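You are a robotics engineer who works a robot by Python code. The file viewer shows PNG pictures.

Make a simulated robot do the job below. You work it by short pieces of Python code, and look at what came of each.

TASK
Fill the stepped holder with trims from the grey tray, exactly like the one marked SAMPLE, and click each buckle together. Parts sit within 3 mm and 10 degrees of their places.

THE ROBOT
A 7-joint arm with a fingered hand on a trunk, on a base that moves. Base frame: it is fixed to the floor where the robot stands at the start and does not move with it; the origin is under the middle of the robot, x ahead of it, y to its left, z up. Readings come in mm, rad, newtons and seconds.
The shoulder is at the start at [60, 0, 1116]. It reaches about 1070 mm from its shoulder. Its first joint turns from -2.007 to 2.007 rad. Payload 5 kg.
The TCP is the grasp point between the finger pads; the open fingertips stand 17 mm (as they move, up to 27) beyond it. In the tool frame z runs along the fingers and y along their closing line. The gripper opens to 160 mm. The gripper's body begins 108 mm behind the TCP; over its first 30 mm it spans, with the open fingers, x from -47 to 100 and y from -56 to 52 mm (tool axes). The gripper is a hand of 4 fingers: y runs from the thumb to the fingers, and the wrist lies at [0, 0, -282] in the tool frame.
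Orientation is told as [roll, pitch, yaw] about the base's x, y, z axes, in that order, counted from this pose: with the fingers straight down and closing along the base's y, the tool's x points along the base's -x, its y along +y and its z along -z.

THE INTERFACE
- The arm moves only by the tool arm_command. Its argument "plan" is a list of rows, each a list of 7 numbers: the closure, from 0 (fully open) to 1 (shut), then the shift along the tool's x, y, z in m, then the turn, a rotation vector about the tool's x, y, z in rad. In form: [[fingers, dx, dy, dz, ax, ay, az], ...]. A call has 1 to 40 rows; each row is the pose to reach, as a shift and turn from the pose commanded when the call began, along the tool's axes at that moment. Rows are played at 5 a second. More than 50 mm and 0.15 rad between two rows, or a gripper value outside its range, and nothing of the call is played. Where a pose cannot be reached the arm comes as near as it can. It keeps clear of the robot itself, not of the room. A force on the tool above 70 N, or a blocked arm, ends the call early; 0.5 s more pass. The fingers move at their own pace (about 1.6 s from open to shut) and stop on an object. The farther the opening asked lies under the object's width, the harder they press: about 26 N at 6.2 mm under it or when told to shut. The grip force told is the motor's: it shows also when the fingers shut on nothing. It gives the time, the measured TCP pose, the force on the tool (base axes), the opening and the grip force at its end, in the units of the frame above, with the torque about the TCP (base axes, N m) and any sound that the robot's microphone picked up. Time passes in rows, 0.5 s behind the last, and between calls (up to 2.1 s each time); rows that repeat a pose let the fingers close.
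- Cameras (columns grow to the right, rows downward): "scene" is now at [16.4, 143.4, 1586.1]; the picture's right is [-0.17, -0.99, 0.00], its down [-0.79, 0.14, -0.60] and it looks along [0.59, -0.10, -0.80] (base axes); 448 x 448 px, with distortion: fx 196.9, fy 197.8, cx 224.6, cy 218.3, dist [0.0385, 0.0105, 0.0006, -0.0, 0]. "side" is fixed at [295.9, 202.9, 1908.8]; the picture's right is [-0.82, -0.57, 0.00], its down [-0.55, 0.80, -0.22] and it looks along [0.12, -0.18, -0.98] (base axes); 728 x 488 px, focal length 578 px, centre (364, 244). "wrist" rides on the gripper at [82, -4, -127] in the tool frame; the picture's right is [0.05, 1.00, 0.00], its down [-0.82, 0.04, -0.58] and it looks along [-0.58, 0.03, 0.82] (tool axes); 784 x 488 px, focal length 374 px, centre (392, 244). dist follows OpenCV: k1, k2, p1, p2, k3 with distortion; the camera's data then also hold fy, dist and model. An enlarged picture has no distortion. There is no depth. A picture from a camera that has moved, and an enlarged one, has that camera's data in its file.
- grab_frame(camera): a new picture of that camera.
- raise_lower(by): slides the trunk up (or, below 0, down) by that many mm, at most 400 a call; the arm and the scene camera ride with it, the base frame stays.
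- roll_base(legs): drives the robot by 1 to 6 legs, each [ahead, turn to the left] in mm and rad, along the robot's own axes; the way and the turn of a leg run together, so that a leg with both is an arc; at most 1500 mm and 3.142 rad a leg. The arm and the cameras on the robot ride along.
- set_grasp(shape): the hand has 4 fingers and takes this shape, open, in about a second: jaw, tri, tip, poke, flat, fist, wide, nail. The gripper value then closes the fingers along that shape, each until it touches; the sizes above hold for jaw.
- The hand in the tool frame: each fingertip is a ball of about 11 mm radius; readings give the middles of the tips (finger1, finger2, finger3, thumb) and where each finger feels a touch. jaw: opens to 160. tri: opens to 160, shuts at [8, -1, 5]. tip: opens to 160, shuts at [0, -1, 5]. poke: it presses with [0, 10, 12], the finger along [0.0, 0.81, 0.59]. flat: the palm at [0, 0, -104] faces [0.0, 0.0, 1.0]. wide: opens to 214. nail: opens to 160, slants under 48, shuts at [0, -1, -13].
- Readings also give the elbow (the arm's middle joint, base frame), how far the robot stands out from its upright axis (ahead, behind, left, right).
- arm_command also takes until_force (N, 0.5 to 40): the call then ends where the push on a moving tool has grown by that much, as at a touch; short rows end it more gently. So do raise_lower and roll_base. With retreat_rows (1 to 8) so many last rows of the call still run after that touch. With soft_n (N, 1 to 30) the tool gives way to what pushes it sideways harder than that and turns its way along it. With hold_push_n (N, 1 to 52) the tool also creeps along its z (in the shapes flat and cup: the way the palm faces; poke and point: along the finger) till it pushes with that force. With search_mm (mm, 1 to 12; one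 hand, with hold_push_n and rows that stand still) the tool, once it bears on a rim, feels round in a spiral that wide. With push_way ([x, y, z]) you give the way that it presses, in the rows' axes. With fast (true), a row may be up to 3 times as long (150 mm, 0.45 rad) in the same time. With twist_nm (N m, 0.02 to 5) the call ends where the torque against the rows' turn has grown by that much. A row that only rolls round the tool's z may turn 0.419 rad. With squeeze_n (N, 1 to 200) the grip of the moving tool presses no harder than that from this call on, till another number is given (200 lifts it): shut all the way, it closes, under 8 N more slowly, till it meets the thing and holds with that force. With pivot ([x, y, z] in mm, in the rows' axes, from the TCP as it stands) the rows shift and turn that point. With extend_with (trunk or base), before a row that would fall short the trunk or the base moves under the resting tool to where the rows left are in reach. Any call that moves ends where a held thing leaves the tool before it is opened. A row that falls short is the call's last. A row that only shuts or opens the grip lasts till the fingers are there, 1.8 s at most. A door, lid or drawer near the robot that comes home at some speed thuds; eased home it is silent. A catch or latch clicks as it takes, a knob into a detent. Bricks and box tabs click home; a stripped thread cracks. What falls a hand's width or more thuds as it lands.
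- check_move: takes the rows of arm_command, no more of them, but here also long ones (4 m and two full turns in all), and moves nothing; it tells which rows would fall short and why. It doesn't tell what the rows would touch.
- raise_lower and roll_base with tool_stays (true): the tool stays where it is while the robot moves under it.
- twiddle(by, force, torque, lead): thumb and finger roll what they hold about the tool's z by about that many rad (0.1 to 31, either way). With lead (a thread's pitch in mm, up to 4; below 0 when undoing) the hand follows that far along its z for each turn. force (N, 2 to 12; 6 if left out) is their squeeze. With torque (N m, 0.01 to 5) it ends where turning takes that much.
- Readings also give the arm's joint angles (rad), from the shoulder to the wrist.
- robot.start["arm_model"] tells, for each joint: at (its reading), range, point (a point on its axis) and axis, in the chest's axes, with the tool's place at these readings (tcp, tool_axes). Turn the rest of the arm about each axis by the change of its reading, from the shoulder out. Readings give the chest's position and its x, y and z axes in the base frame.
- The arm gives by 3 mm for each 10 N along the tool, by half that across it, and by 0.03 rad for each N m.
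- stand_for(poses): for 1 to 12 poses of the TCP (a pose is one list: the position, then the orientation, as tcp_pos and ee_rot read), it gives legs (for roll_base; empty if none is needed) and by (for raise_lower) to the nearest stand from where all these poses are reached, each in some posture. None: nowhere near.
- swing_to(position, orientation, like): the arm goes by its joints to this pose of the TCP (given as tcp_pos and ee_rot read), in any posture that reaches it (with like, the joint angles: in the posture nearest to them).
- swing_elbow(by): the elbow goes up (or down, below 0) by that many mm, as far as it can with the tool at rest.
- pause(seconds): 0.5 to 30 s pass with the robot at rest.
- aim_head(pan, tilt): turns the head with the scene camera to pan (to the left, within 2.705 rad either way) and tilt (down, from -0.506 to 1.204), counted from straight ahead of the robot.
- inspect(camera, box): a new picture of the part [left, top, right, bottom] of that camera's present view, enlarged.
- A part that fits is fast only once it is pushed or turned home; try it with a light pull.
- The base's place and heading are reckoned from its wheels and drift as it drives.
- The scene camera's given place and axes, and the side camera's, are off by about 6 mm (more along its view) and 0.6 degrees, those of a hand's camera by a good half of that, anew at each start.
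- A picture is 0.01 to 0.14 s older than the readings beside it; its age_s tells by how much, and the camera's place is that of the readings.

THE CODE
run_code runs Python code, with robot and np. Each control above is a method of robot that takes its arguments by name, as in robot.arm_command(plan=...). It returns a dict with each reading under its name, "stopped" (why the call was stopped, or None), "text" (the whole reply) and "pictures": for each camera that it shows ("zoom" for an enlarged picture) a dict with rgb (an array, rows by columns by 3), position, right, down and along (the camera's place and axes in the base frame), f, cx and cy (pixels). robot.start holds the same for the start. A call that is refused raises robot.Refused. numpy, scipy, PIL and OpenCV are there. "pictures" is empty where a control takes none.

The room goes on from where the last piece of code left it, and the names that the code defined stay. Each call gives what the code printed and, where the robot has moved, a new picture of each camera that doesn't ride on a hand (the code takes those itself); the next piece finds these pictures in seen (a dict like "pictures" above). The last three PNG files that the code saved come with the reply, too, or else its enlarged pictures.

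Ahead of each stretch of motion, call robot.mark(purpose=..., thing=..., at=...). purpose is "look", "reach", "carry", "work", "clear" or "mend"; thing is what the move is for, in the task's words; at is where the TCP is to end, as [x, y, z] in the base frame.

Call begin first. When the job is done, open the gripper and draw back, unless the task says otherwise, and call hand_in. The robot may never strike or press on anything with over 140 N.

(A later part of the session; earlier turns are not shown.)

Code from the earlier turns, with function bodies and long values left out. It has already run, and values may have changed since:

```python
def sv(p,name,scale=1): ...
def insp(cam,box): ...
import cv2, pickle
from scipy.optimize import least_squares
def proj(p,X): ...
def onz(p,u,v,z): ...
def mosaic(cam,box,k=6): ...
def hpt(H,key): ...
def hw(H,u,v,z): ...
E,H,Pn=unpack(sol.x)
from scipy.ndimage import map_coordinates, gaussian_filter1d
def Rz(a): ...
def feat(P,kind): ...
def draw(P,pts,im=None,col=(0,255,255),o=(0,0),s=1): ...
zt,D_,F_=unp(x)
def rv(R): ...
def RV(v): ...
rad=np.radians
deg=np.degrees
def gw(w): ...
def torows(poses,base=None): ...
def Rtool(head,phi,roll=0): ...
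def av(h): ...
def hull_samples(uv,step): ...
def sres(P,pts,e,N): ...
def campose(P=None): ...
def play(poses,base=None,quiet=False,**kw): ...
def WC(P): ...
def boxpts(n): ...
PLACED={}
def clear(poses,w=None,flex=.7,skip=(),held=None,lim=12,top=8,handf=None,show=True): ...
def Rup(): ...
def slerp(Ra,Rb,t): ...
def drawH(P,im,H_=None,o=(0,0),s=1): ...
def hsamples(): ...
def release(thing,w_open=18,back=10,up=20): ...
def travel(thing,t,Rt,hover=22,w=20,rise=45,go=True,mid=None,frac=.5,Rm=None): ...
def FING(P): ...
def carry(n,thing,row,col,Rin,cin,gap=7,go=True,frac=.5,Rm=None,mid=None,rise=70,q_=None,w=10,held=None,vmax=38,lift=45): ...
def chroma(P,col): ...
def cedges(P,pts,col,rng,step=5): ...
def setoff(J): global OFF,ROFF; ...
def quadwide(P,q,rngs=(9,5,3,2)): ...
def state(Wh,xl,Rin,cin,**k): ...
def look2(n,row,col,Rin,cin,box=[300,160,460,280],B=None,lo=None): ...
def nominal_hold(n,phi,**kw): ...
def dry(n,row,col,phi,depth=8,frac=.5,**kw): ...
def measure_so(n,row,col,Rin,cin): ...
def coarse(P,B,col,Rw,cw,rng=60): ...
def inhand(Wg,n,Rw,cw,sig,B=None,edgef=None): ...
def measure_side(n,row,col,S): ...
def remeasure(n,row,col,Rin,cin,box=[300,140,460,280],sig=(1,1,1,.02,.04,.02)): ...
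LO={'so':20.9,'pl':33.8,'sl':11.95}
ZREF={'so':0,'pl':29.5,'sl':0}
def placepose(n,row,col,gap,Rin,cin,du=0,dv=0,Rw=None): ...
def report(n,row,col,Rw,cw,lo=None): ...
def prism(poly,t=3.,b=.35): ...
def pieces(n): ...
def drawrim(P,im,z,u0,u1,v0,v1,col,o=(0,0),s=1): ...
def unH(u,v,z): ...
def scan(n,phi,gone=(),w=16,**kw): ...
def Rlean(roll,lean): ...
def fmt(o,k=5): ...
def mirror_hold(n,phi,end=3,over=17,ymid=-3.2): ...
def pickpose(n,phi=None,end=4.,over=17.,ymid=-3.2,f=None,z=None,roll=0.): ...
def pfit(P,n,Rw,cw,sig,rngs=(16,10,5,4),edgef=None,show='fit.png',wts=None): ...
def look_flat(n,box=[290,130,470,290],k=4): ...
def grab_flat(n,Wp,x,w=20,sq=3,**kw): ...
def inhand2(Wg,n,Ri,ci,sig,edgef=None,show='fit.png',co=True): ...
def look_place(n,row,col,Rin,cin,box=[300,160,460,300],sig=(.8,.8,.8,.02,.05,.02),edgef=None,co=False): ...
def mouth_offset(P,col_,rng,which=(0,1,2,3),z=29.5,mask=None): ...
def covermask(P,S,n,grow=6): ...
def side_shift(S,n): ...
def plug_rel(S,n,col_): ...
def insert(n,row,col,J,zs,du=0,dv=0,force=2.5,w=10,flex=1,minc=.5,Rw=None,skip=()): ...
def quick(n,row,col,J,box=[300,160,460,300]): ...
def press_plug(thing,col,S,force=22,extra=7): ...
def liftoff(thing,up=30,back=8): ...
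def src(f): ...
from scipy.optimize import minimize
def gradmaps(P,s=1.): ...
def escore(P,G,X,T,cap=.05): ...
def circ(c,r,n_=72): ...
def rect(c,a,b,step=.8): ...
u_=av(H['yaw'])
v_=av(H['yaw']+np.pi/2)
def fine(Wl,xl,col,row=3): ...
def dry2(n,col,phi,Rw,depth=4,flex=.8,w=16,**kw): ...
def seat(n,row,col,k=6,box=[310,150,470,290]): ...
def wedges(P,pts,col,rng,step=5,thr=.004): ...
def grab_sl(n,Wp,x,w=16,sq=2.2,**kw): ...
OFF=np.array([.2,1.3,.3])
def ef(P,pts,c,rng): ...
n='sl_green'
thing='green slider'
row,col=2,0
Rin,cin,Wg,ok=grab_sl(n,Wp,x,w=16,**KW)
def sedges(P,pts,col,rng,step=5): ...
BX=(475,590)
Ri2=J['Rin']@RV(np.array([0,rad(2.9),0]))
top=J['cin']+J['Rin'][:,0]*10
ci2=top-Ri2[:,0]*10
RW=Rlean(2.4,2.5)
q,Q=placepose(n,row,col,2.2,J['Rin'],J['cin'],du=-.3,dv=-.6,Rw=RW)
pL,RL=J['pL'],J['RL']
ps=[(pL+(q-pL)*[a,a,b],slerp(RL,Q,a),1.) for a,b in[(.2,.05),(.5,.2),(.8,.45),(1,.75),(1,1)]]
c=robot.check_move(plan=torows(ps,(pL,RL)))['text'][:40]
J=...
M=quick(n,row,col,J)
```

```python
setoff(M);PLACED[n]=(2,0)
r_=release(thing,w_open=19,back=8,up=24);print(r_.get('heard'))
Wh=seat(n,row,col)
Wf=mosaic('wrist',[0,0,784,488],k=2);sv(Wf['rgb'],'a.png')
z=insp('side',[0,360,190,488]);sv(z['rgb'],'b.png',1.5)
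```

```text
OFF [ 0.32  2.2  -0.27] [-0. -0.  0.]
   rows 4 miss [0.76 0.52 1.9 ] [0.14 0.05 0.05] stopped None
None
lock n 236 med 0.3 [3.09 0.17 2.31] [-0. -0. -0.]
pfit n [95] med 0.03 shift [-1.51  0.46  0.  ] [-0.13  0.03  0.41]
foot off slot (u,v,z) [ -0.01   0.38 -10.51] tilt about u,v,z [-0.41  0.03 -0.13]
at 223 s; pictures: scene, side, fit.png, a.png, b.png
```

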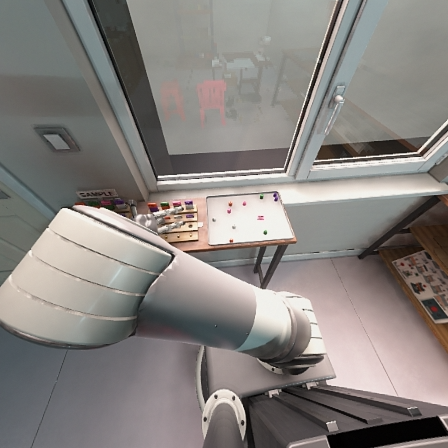

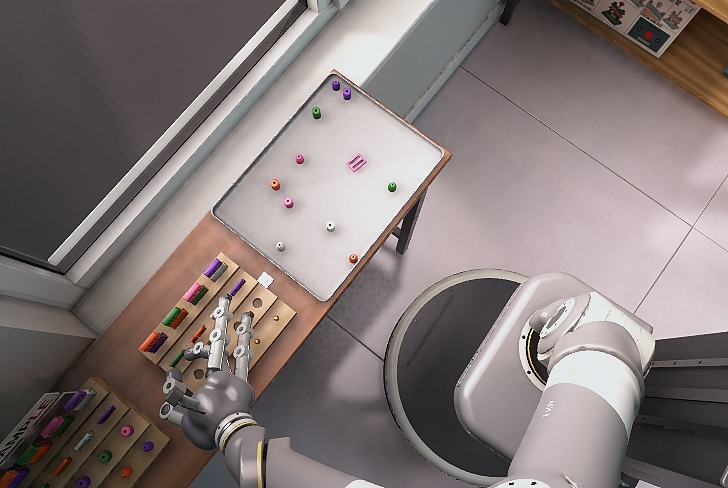

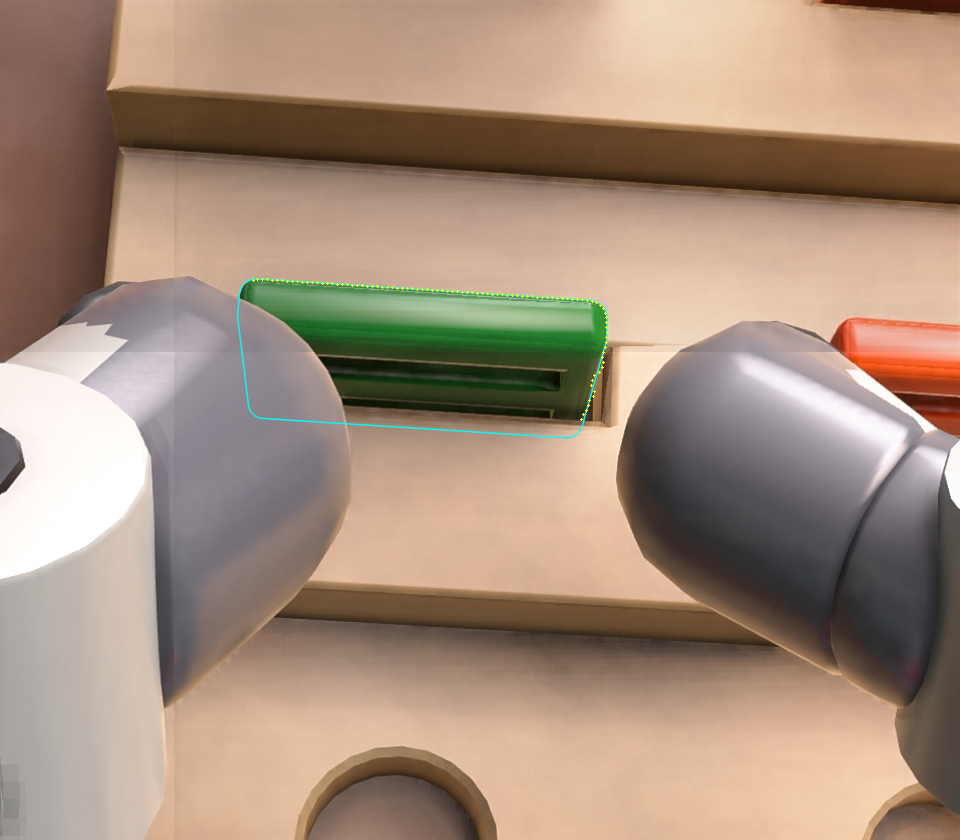

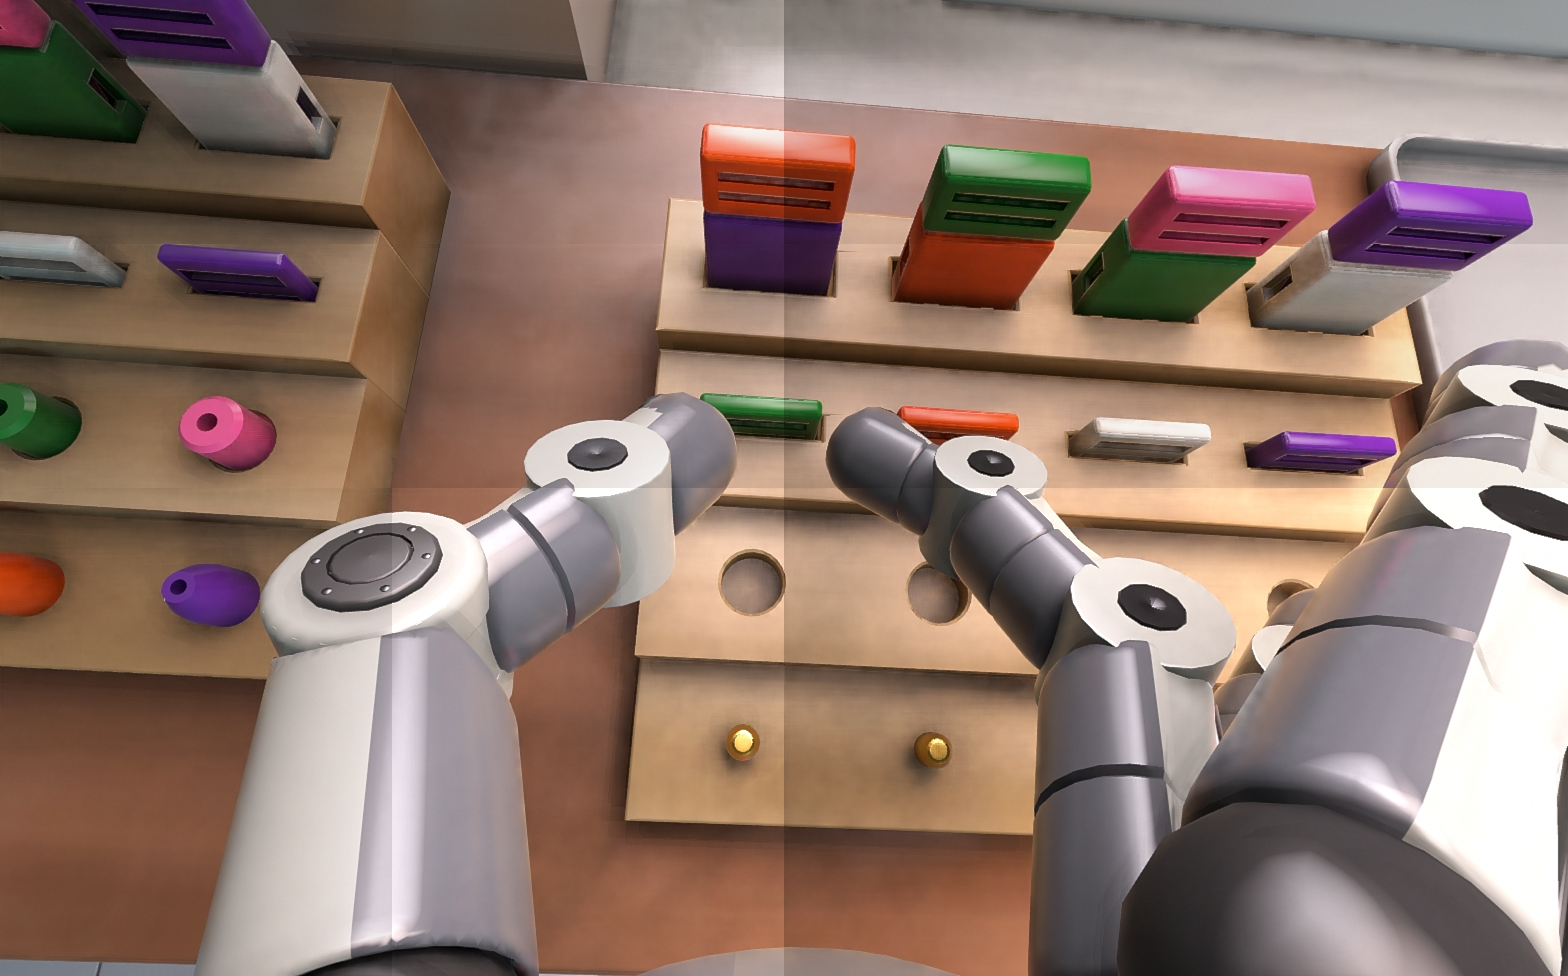

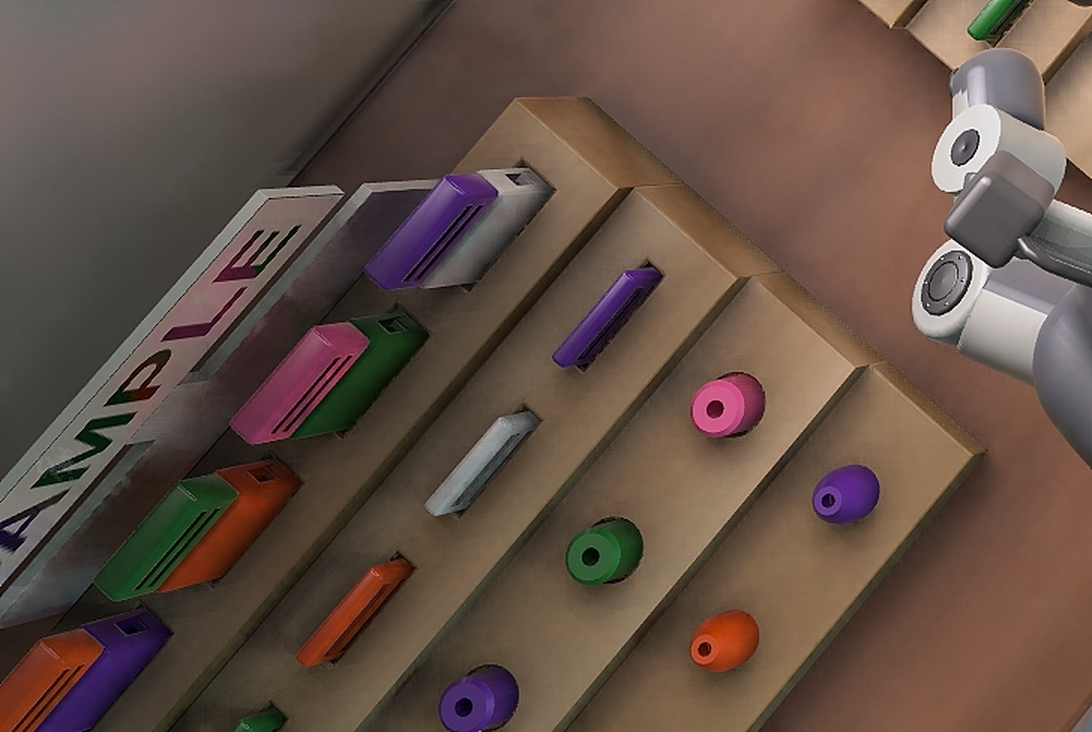

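```python
PROF={'ba':[(0,6.5),(1.5,8),(22.5,8),(24,6.45)],'co':[(0,7.2),(2,7.7),(5,7.9),(8,7.7),(11,7.2),(14,6.4),(17,5.3),(20,4)]}
LO.update(ba=12.,co=10.);ZREF.update(ba=0.,co=H['zp']-H['z4'])
def revolve(prof,lo,k=48):
    a=np.linspace(0,2*np.pi,k,endpoint=False);return np.vstack([np.c_[np.full(k,z-lo),r*np.cos(a),r*np.sin(a)] for z,r in prof])
_boxpts=globals().get('_boxpts',boxpts)
def boxpts(n): return revolve(PROF[n[:2]],LO[n[:2]]) if n[:2] in PROF else _boxpts(n)
PAD=np.array([0,-.9,5.3]);ZG={'ba':19.3,'co':16.2}
def Rround(head,lean=0,roll=3): 
    return RV(-av(rad(head))*rad(roll))@Rtool(rad(head),-rad(lean))
def roundpose(foot,n,head,lean=0,roll=3,zg=None):
    R=Rround(head,lean,roll);return np.asarray(foot)+[0,0,ZG[n[:2]] if zg is None else zg]-R@PAD,R
R=Rround(0,10);print(R.round(2))
TGT={'bar_orange':(3,0),'bar_purple':(3,1),'bar_green':(3,2),'bar_pink':(3,3),'cord_pink':(4,0),'cord_white':(4,1),'cord_orange':(4,2),'cord_purple':(4,3)}
def foot_of(row,col): return hw(H,H['u%d'%row],(1.5-col)*H['p'],H['z%d'%row])
fmt=lambda o,k=3:' '.join('%s/%s %.1f'%(a,b,m) for (a,b),(m,i) in o[:k])
_sv=dict(PLACED);PLACED.update(TGT)
for lean in(0,10):
  for head in(-3.5,-15,-25):
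    print('lean',lean,'head',head)
    for nn,(r0,c0) in TGT.items():
        q,Q=roundpose(foot_of(r0,c0)+[0,0,-3.5 if r0==3 else 2.5],nn,head,lean)
        o=clear([(q,Q,1)],w=14,flex=.7,skip=(nn,),show=False);o2=clear([(q,Q,1)],w=24,flex=0,skip=(nn,),show=False)
        f_=lambda o:[a for a in o if not(a[0][0] in('nails','thumb','finger') and a[0][1]=='step%d'%r0) and a[0][1][:3]!='peg']
        if c0<2 or head==-15: print('   ',nn,fmt(f_(o),2),'| open',fmt(f_(o2),2))
PLACED.clear();PLACED.update(_sv)
```

```text
[[ 0.98  0.    0.17]
 [ 0.01 -1.   -0.05]
 [ 0.17  0.05 -0.98]]
lean 0 head -3.5
    bar_orange idle+/sl_white 0.5 thumb/step2 8.9 | open idle+/sl_white 6.8 thumb/step2 8.8
    bar_purple idle+/sl_purple 0.5 thumb/step2 8.9 | open idle+/sl_purple 6.8 thumb/step2 8.8
    cord_pink thumb/step3 9.1 finger/step3 11.0 | open thumb/step3 9.1 finger/step3 11.1
    cord_white thumb/step3 9.1 finger/step3 11.0 | open thumb/step3 9.1 finger/step3 11.1
lean 0 head -15
    bar_orange thumb/step2 5.2 nails/step2 9.2 | open thumb/step2 4.2 nails/step2 8.0
    bar_purple thumb/step2 5.2 nails/step2 9.2 | open thumb/step2 4.2 nails/step2 8.0
    bar_green thumb/step2 5.2 nails/step2 9.2 | open thumb/step2 4.2 nails/step2 8.0
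    bar_pink thumb/step2 5.2 nails/step2 9.2 | open thumb/step2 4.2 nails/step2 8.0
    cord_pink thumb/step3 5.6 nails/step3 8.9 | open thumb/step3 4.6 nails/step3 7.7
    cord_white thumb/step3 5.6 nails/step3 8.9 | open thumb/step3 4.6 nails/step3 7.7
    cord_orange thumb/step3 5.6 nails/step3 8.9 | open thumb/step3 4.6 nails/step3 7.7
    cord_purple thumb/step3 5.6 nails/step3 8.9 | open thumb/step3 4.6 nails/step3 7.7
lean 0 head -25
    bar_orange thumb/step2 2.2 nails/step2 6.1 | open thumb/step2 0.4 nails/step2 4.0
    bar_purple thumb/step2 2.2 nails/step2 6.1 | open thumb/step2 0.4 nails/step2 4.0
    cord_pink thumb/step3 2.7 nails/step3 5.9 | open thumb/step3 1.0 nails/step3 3.7
    cord_white thumb/step3 2.7 nails/step3 5.9 | open thumb/step3 1.0 nails/step3 3.7
lean 10 head -3.5
    bar_orange idle+/sl_white 5.9 thumb/step2 9.1 | open thumb/step2 9.1 finger/step2 10.8
    bar_purple idle+/sl_purple 5.9 thumb/step2 9.1 | open thumb/step2 9.1 finger/step2 10.8
    cord_pink thumb/step3 9.4 nails/step3 10.6 | open thumb/step3 9.3 nails/step3 10.6
    cord_white thumb/step3 9.4 nails/step3 10.6 | open thumb/step3 9.3 nails/step3 10.6
lean 10 head -15
    bar_orange thumb/step2 5.4 nails/step2 7.2 | open thumb/step2 4.4 nails/step2 6.0
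    bar_purple thumb/step2 5.4 nails/step2 7.2 | open thumb/step2 4.4 nails/step2 6.0
    bar_green thumb/step2 5.4 nails/step2 7.2 | open thumb/step2 4.4 nails/step2 6.0
    bar_pink thumb/step2 5.4 nails/step2 7.2 | open thumb/step2 4.4 nails/step2 6.0
    cord_pink thumb/step3 5.8 nails/step3 6.9 | open thumb/step3 4.8 nails/step3 5.7
    cord_white thumb/step3 5.8 nails/step3 6.9 | open thumb/step3 4.8 nails/step3 5.7
    cord_orange thumb/step3 5.8 nails/step3 6.9 | open thumb/step3 4.8 nails/step3 5.7
    cord_purple thumb/step3 5.8 nails/step3 6.9 | open thumb/step3 4.8 nails/step3 5.7
lean 10 head -25
    bar_orange thumb/step2 2.4 nails/step2 4.2 | open thumb/step2 0.6 nails/step2 2.0
    bar_purple thumb/step2 2.4 nails/step2 4.2 | open thumb/step2 0.6 nails/step2 2.0
    cord_pink thumb/step3 2.9 nails/step3 4.0 | open thumb/step3 1.1 nails/step3 1.8
    cord_white thumb/step3 2.9 nails/step3 4.0 | open thumb/step3 1.1 nails/step3 1.8
at 223 s; pictures: none, as the robot has not moved
```

```python
for nn in TGT:
    out=[]
    for head in(-40,-25,-10,5,20):
        t,Rt=roundpose(np.r_[Pn[nn][:2],zt],nn,head)
        o=clear([(t,Rt,1)],w=26,flex=0,skip=(nn,'trayfloor','table'),show=False)+clear([(t,Rt,1)],w=13,flex=.8,skip=(nn,'trayfloor','table'),show=False);o.sort(key=lambda a:a[1][0])
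        out.append('%d: %s'%(head,fmt(o,1) or 'ok'))
    print(nn,' | '.join(out))
p,R=campose()
for nn in TGT:
    t,Rt=roundpose(np.r_[Pn[nn][:2],zt],nn,-10);q,Q=roundpose(foot_of(*TGT[nn]),nn,-10);m=(p+t)/2;m[2]=990;m2=(t+q)/2;m2[2]=960
    ps=[(p+[0,0,18],R,.9),(m,slerp(R,Rt,.5),.9),(t+[0,0,57],Rt,.9),(t,Rt,.9),(t+[0,0,45],Rt,.9),(m2,slerp(Rt,Q,.5),.9),(q+[0,0,34],Q,.9),(q,Q,.9)]
    print(nn,robot.check_move(plan=torows(ps,(p,R)))['text'].split('fingertips at')[0].strip()[:250])
```

```text
bar_orange -40: ok | -25: ok | -10: ok | 5: ok | 20: ok
bar_purple -40: nails/rim_r -3.4 | -25: nails/rim_r -3.4 | -10: nails/rim_r -3.4 | 5: nails/rim_r -3.4 | 20: nails/rim_r -3.4
bar_green -40: thumb/rim_b 5.4 | -25: thumb/rim_b 10.6 | -10: ok | 5: ok | 20: ok
bar_pink -40: ok | -25: ok | -10: ok | 5: ok | 20: ok
cord_pink -40: ok | -25: ok | -10: ok | 5: idle+/bar_green 7.2 | 20: ok
cord_white -40: thumb/rim_l -0.2 | -25: thumb/rim_l -2.8 | -10: thumb/rim_l -4.0 | 5: thumb/rim_l -3.9 | 20: thumb/rim_l -2.6
cord_orange -40: finger/rim_f -4.2 | -25: finger/rim_f -3.5 | -10: finger/rim_f 0.3 | 5: thumb/rim_f -2.8 | 20: thumb/rim_f -6.4
cord_purple -40: finger/rim_r -3.9 | -25: finger/rim_r -4.1 | -10: finger/rim_r -4.2 | 5: finger/rim_r -4.2 | 20: finger/rim_r -4.0
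bar_orange every row is in reach
bar_purple every row is in reach
bar_green every row is in reach
bar_pink every row is in reach
cord_pink every row is in reach
cord_white every row is in reach
cord_orange every row is in reach
cord_purple every row is in reach
at 223 s; pictures: scene, side
```

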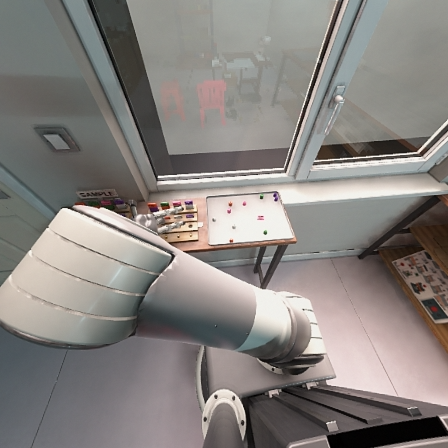

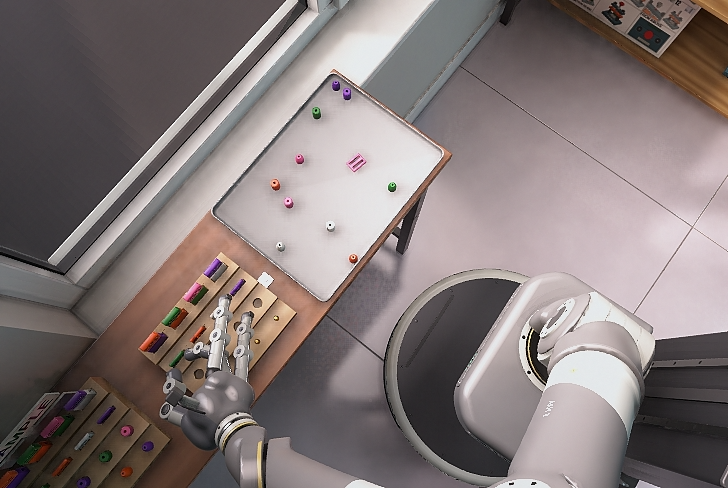

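```python
def rfit(P,n,Rw,cw,free=(1,1,1,0,0),sig=(1.5,3,3,.1,.1),rngs=(14,8,4,3),edgef=None,show='a.png'):
    """round part from its outline: shift (up, v, -u) and two tilts"""
    col=n.split('_')[1];chroma(P,col);feat(P,'lum');B=boxpts(n);edgef=edgef or cedges;fr=np.array(free,bool);sg=np.array(sig)[fr]
    def pose(y):
        x=np.zeros(5);x[fr]=y;return Rw@RV(np.r_[0,x[3:]]),cw+Rw@x[:3]
    def pts(y):R_,c_=pose(y);return B@R_.T+c_
    y=np.zeros(fr.sum())
    for rng in rngs:
        e,N=edgef(P,pts(y),col,rng)
        def res(y):
            r=sres(P,pts(y),e,N);r=np.sign(r)*np.sqrt(2*(np.sqrt(1+r*r)-1) if rng>6 else np.log1p(r*r));return np.r_[r,y/sg*1.5]
        s=least_squares(res,y,x_scale='jac');y=s.x
    r=sres(P,pts(y),e,N);print('rfit n',len(e),'med',np.median(np.abs(r)).round(2),'p90',np.percentile(np.abs(r),90).round(2),'shift',y[:3].round(2),deg(y[3:]).round(1))
    if show:
        im=P['rgb'].copy();draw(P,pts(y),im)
        for q in e:cv2.circle(im,tuple(np.round(q).astype(int)),1,(255,255,0),-1)
        R_,c_=pose(y);top=B[-48:]@R_.T+c_;draw(P,top,im);sv(im,show)
    rfit.last=(e,N);return pose(y)
def look_round(n,box=[310,130,470,290],edgef=None,co=True,cw=None):
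    Wp=mosaic('wrist',box,k=6);col=n.split('_')[1];chroma(Wp,col);FING(Wp);feat(Wp,'lum');P=WC(Wp);lo=LO[n[:2]]
    Rw=Rup();cw=np.r_[Pn[n][:2],zt+lo] if cw is None else cw
    if co and col!='white':
        c2,dd=coarse(P,boxpts(n),col,Rw,cw,rng=45);a,b=proj(P,c2)[0];cw=onz(P,a,b,cw[2])
    Rw,cw=rfit(P,n,Rw,cw,edgef=edgef);f=cw-[0,0,lo];print('  foot',f.round(2),'from map',(f-np.r_[Pn[n][:2],zt]).round(2));return Wp,f
n='bar_orange';thing='orange barrel';row,col=TGT[n];HEAD=-10
t,Rt=roundpose(np.r_[Pn[n][:2],zt],n,HEAD)
r_=travel(thing,t,Rt,w=26,hover=22,mid=[560,170,1000])
if r_: Wp,f=look_round(n)
```

```text
clear: > 12
   12 every row is in reach
time_s: 226.5 | tcp_pos: [628.9, 10.4, 906.6] | ee_rot: [0.048, -0.006, 2.964] | wrist_force: [-0.6, 0.6, -0.5] | ft_torque: [-0.02, -0.06, 0.0] | width: 26.4 | grip_force: 0.0 | fingertips: [[29.6, 124.6, -14.5], [-0.4, 24.0, 6.2], [-29.9, 122.1, -12.1], [-0.1, -25.2, 4.1]] | joint angles: [0.604, 0.808, 0.915, 1.686, 2.719, -1.25, -0.469] | joints allow a turn about the tool's z of: [3.491, -3.665]
   rows 12 miss [ 0.14 -1.13 -4.58] [ 0.31  0.29 -0.18] stopped None
rfit n 167 med 0.25 p90 0.5 shift [-1.52 -0.05  0.99] []
  foot [627.78  14.04 863.02] from map [-1.09  1.9  -1.52]
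at 226 s; pictures: scene, side, a.png
```

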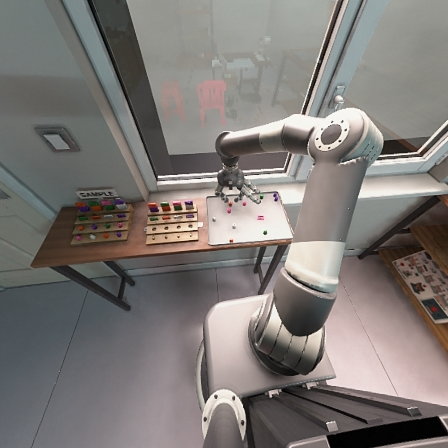

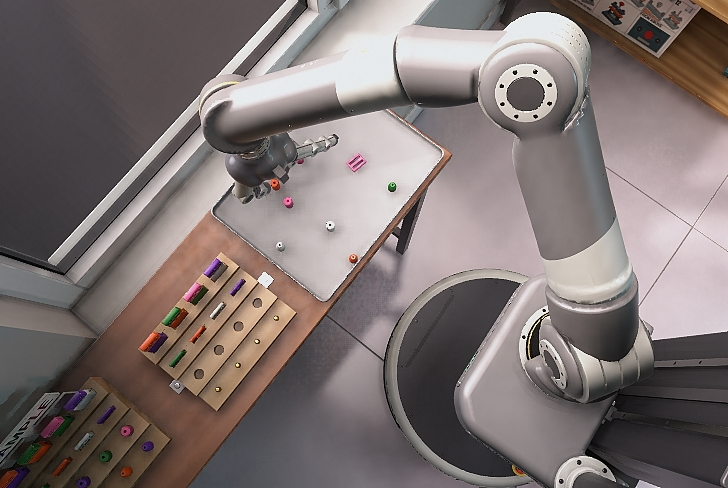

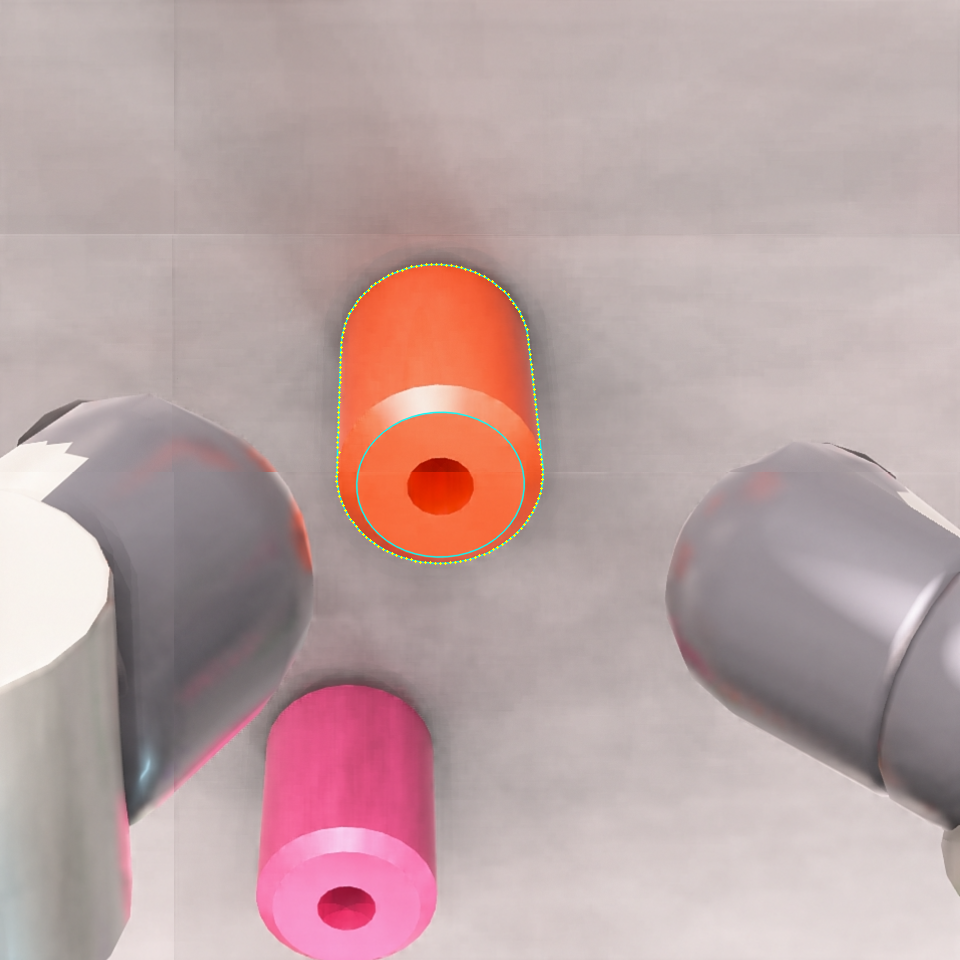

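```python
def grab_round(n,Wp,f,head,w=26,sq=1.6,edgef=None,**kw):
    p,R=campose(Wp);t,Rt=roundpose(f,n,head,**kw);g=gw(w)
    ps=[(p+(t-p)*[a,a,b],slerp(R,Rt,a),g) for a,b in[(.8,.2),(1,.52),(1,.82),(1,1)]]+[(t,Rt,g),(t,Rt,1.)]
    r_=play(ps,(p,R),squeeze_n=sq)
    Ri,ci=Rt.T@Rup(),(f+[0,0,LO[n[:2]]]-t)@Rt
    tc=r_.get('touch');ok=bool(tc and tc[1] and tc[3])
    if ok: ci[1]+=(tc[1][1]+tc[3][1])/2-PAD[1]
    Rin,cin,Wg=inhand_round(n,Ri,ci,edgef=edgef,show='g.png');print('  off plan',(cin-ci).round(2),'touch' if ok else 'NO TOUCH');return Rin,cin,Wg,ok
def inhand_round(n,Ri,ci,edgef=None,show='fit.png',box=[310,160,470,300],sig=(.8,1.5,1.5,.05,.05),rngs=(16,8,4,3)):
    Wg=mosaic('wrist',box,k=6);col=n.split('_')[1];chroma(Wg,col);FING(Wg);feat(Wg,'lum');P=WC(Wg);p2,R2=campose(Wg)
    Rw,cw=rfit(P,n,R2@Ri,p2+R2@ci,free=(1,1,1,1,1),sig=sig,rngs=rngs,edgef=edgef,show=show);return R2.T@Rw,(cw-p2)@R2,Wg
Rin,cin,Wg,ok=grab_round(n,Wp,f,HEAD);print(cin)
```

```text
time_s: 228.8 | tcp_pos: [629.3, 13.5, 888.6] | ee_rot: [0.056, -0.003, 2.966] | wrist_force: [0.2, 0.2, -0.1] | mean force: [0.08, 0.23, -0.3] | ft_torque: [0.01, -0.02, -0.01] | width: 12.0 | grip_force: 1.4 | fingertips: [[29.7, 120.3, -12.2], [-0.1, 16.4, 5.9], [-29.8, 121.1, -12.0], [0.4, -19.9, 4.8]] | touch: [-, [0.1, 7.1, 5.5], -, [-0.3, -8.3, 5.4]] | joint angles: [0.611, 0.866, 0.948, 1.691, 2.639, -1.257, -0.407] | joints allow a turn about the tool's z of: [3.491, -3.665]
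   rows 6 miss [1.63 0.07 0.94] [-0.18  0.21 -0.06] stopped None
rfit n 118 med 0.24 p90 0.48 shift [-0.58 -0.01  1.02] [0.4 0.5]
  off plan [-1.01  0.1   0.59] touch
[-1.012 -0.887 13.178]
at 229 s; pictures: scene, side, g.png
```

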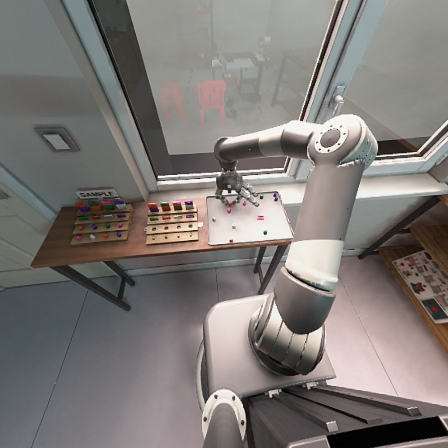

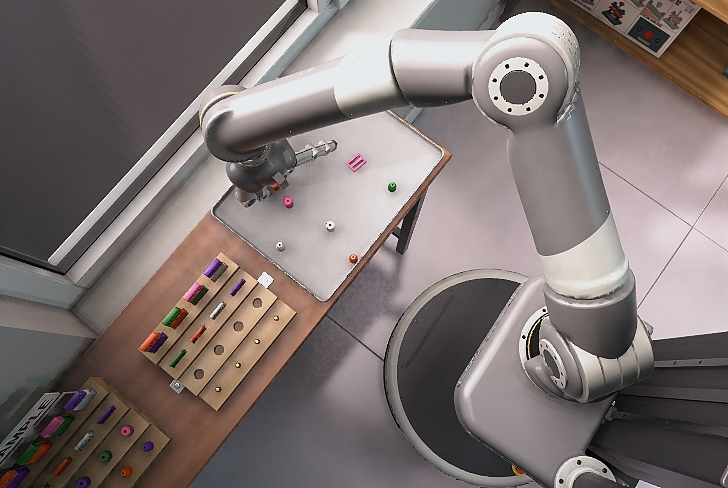

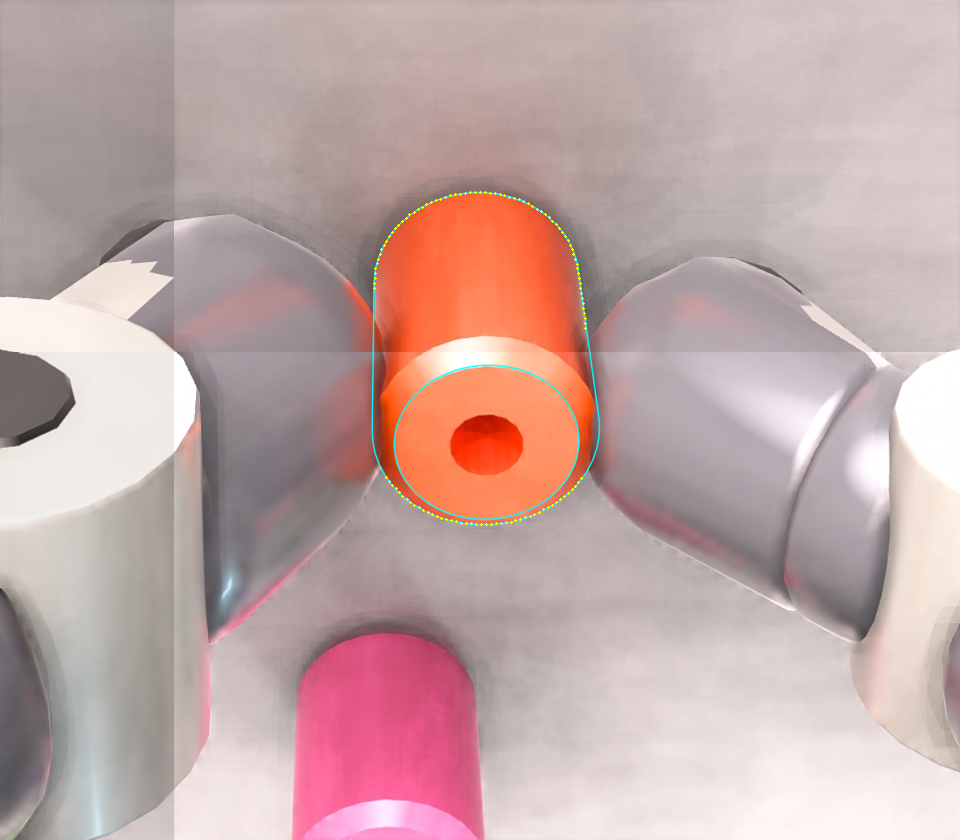

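```python
def rplace(n,row,col,gap,Rin,cin,Q,du=0,dv=0):
    foot=foot_of(row,col)+u_*du+v_*dv+[0,0,ZREF[n[:2]]+gap];return foot-Q@(cin-Rin[:,0]*LO[n[:2]]),Q
def rheld(n,Rin,cin): return np.array([[*(cin+Rin[:,0]*z),8.5] for z in(-LO[n[:2]]+5,0,LO[n[:2]]-5)])
OFF=np.array([1.,2.,0.])
Q=Rround(-10);q_=rplace(n,row,col,6,Rin,cin,Q)
r_=carry(n,thing,row,col,Rin,cin,q_=q_,mid=[520,140,965],held=rheld(n,Rin,cin),w=12,lift=40,vmax=42)
if r_:
    Rin2,cin2,Wg=inhand_round(n,Rin,cin);print(cin2-cin)
    Wl=mosaic('wrist',[100,60,720,488],k=2.5);im=Wl['rgb'].copy();C=WC(Wl);C=dict(C,position=C['position']-OFF);drawH(C,im);sv(im,'lock.png')
```

```text
clear: > 12
   13 every row is in reach
time_s: 232.0 | tcp_pos: [533.1, 367.7, 917.6] | ee_rot: [0.056, -0.001, 2.965] | wrist_force: [0.0, 0.5, 0.3] | ft_torque: [0.0, 0.01, -0.01] | width: 13.0 | grip_force: 1.7 | fingertips: [[30.7, 115.3, -5.7], [-0.2, 16.7, 5.9], [-30.7, 117.1, -9.3], [0.4, -19.9, 4.8]] | touch: [-, [-0.1, 6.8, 6.8], -, [0.2, -7.7, 4.3]] | joint angles: [-0.017, 0.949, 1.049, 1.534, 2.686, -1.461, 0.265] | joints allow a turn about the tool's z of: [2.793, -4.189]
   rows 13 miss [0.46 3.04 0.19] [-0.2   0.09 -0.12] stopped None
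rfit n 119 med 0.24 p90 0.49 shift [-0.08 -0.1  -0.01] [-0.4 -0.6]
[0.024 0.094 0.081]
at 232 s; pictures: scene, side, fit.png, lock.png
```

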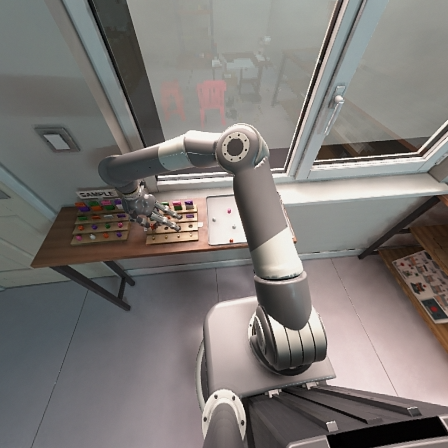

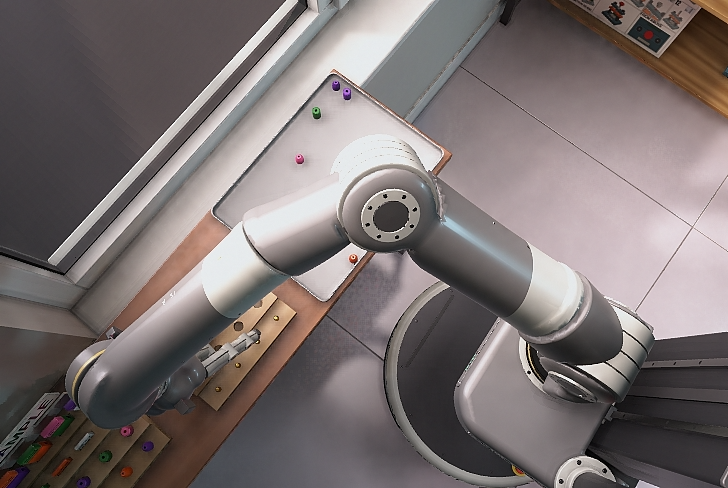

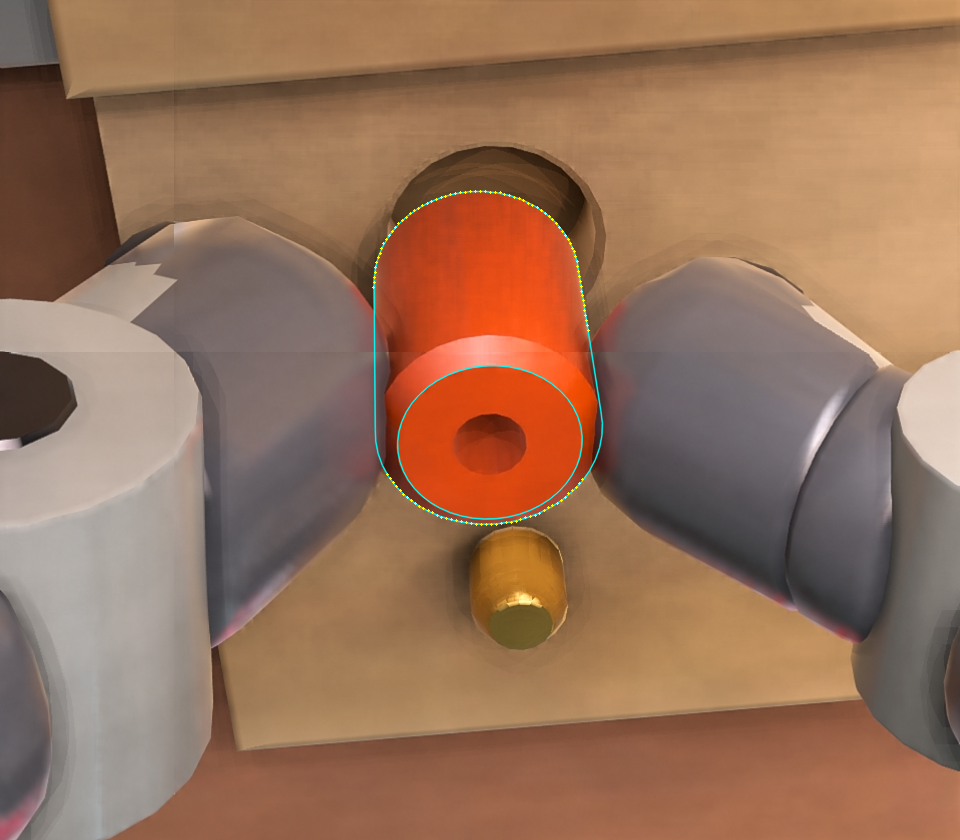

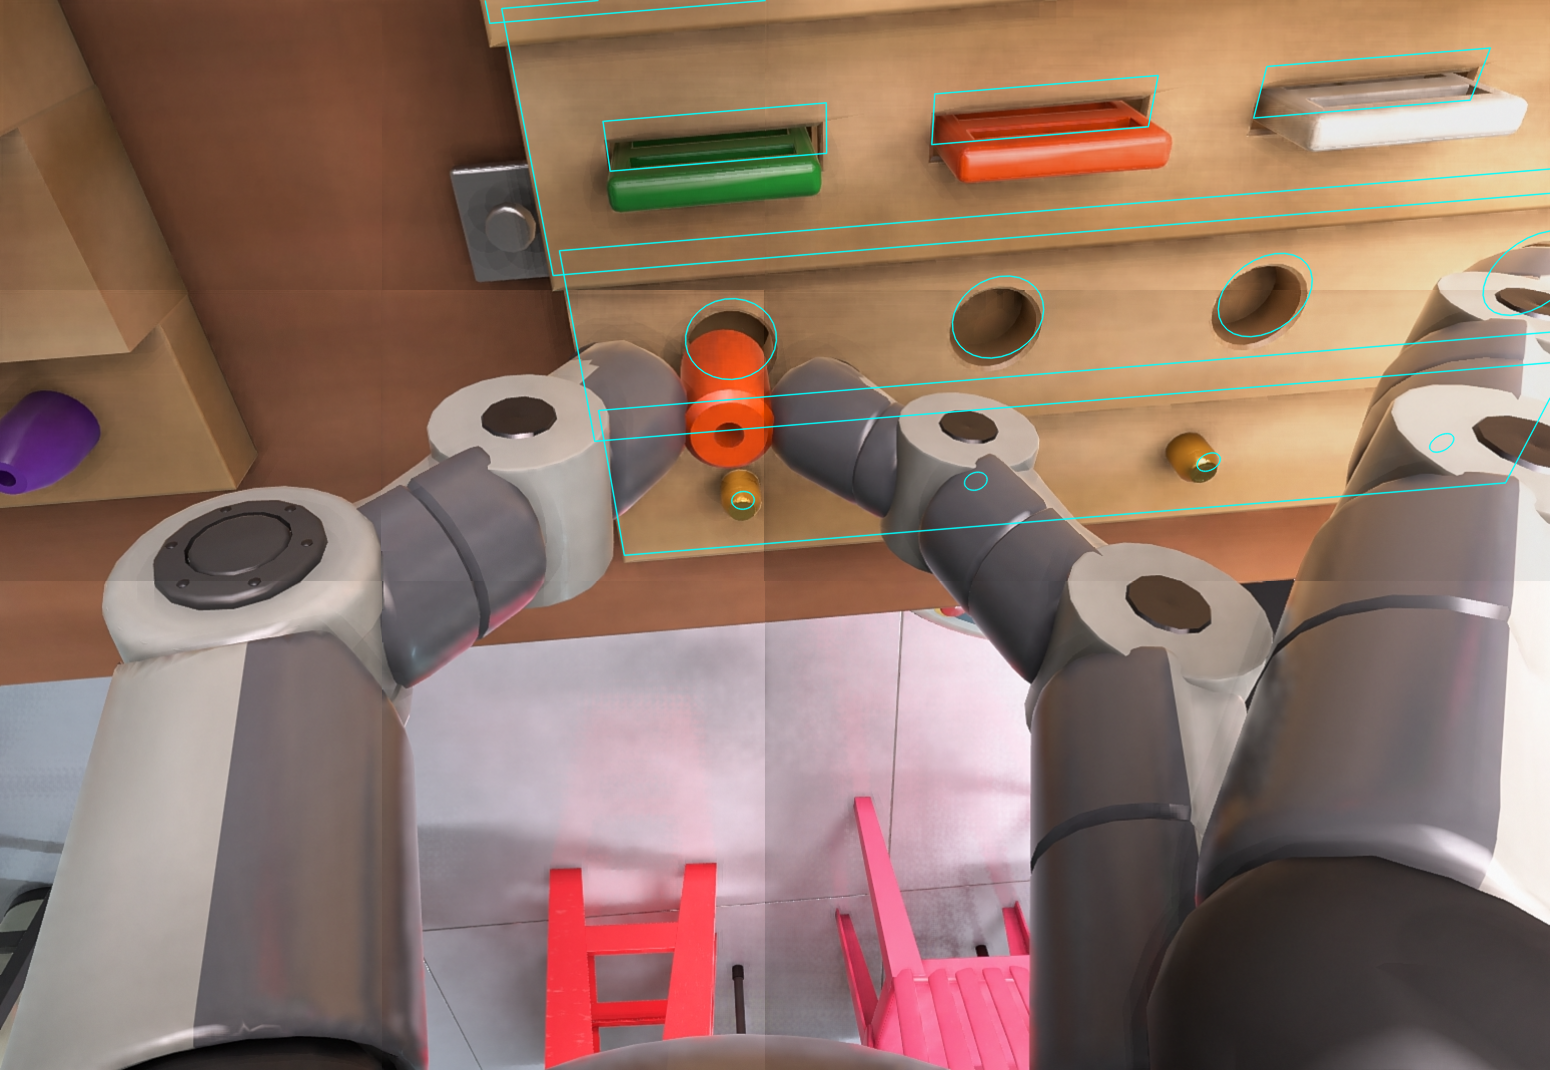

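```python
HU=-.33   # true middle of holes along u in the holder model
def feats2():
    Xs=[];Ts=[];Ws=[]
    for c in range(4):
        if (3,c) not in PLACED.values():
            c0=hpt(H,('h',c))+u_*HU
            for X,T in(circ(c0,9.28),circ(c0-[0,0,.8],8.48)):Xs.append(X);Ts.append(T);Ws.append(np.ones(len(X)))
        if (4,c) not in PLACED.values():
            X,T=circ(hpt(H,('p',c))+u_*HU,2.75,30);Xs.append(X);Ts.append(T);Ws.append(np.ones(len(X)))
    X,T,I=hsamples();X=X-u_*.3*(np.abs(I@u_)>.9)[:,None];Xs.append(X);Ts.append(T);Ws.append(np.full(len(X),.7))
    return np.vstack(Xs),np.vstack(Ts),np.concatenate(Ws)
def lock2(Wl,prior,show='lock.png',rng=4):
    C=WC(Wl);X,T,Wt=feats2();sh=lambda o:dict(C,position=C['position']-o)
    ok=((X-C['position'])@C['along'])>40;X,T,Wt=X[ok],T[ok],Wt[ok];uv=proj(sh(prior),X);Hh,Ww=Wl['rgb'].shape[:2];ok=(uv[:,0]>25)&(uv[:,1]>25)&(uv[:,0]<Ww-25)&(uv[:,1]<Hh-25)
    hsv=cv2.cvtColor(Wl['rgb'],cv2.COLOR_RGB2HSV);wood=((hsv[...,0]>=9)&(hsv[...,0]<=26)&(hsv[...,1]>75)).astype(np.float32);wood=cv2.blur(wood,(21,21))
    q=np.round(uv[ok]).astype(int);ok[ok]=wood[q[:,1],q[:,0]]>.4;X,T,Wt=X[ok],T[ok],Wt[ok]
    sc=lambda o,G,cap:-(escore(sh(o),G,X,T,cap)*Wt).sum()/Wt.sum()
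    G=gradmaps(Wl,2.5);g=np.arange(-rng,rng+.01,.5);best=min(((sc(prior+[a,b,c],G,.04),a,b,c) for a in g for b in g for c in(-2,-1,0,1,2)));o=prior+best[1:]
    for s_,cap in((1.6,.06),(.8,.08)):
        G=gradmaps(Wl,s_);s=minimize(lambda o:sc(o,G,cap),o,method='Nelder-Mead',options=dict(initial_simplex=o+np.vstack([np.zeros(3),np.eye(3)*.25]),xatol=.01));o=s.x
    print('lock2 n',len(X),'score',round(-s.fun,2),'off',o.round(2))
    if show:
        im=Wl['rgb'].copy()
        for q in proj(sh(o),X):cv2.circle(im,tuple(np.round(q*16).astype(int)),14,(0,255,255),-1,cv2.LINE_AA,4)
        sv(im,show)
    return o
def look_rplace(n,row,col,Rin,cin,edgef=None,rng=4,show='lock.png',fit=True):
    global OFF
    Wl=mosaic('wrist',[160,60,720,300] if col<2 else [40,60,600,300],k=3);o=lock2(Wl,OFF,show=show,rng=rng);OFF=o
    if fit: Rin,cin,Wg=inhand_round(n,Rin,cin,edgef=edgef,show=None,rngs=(10,6,4,3))
    else: Wg=mosaic('wrist',[310,160,470,300],k=6)
    p,R=campose(Wg);pL=p-o;Rw,cw=R@Rin,pL+R@cin;C=WC(Wg);L=dict(C,position=C['position']-o)
    f=(cw-Rw[:,0]*LO[n[:2]]-foot_of(row,col)-u_*HU-[0,0,ZREF[n[:2]]])@Rz(H['yaw']);tl=deg(Rw[:,0]@Rz(H['yaw']))[:2]
    print('foot off place (u,v,z)',f.round(2),'top leans to (u,v) deg',tl.round(1))
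    im=Wg['rgb'].copy();draw(L,boxpts(n)@Rw.T+cw,im)
    for X in([circ(hpt(H,('h',col))+u_*HU,9.28)[0],circ(hpt(H,('h',col))+u_*HU-[0,0,.8],8.48)[0]] if row==3 else [])+[circ(hpt(H,('p',col))+u_*HU,2.75)[0],circ(foot_of(4,col)+u_*HU,4.4)[0]]:
        for q in proj(L,X):cv2.circle(im,tuple(np.round(q*16).astype(int)),14,(0,255,0),-1,cv2.LINE_AA,4)
    sv(im,'fit.png');return dict(pL=pL,RL=R,Rin=Rin,cin=cin,Rw=Rw,cw=cw,f=f,L=L)
J=look_rplace(n,row,col,Rin2,cin2)
```

```text
lock2 n 654 score 0.81 off [-1.24  2.58 -0.07]
rfit n 119 med 0.24 p90 0.5 shift [-0.03 -0.    0.02] [-0. -0.]
foot off place (u,v,z) [1.19 1.38 6.67] top leans to (u,v) deg [ 0.2 -0. ]
at 232 s; pictures: lock.png, fit.png
```

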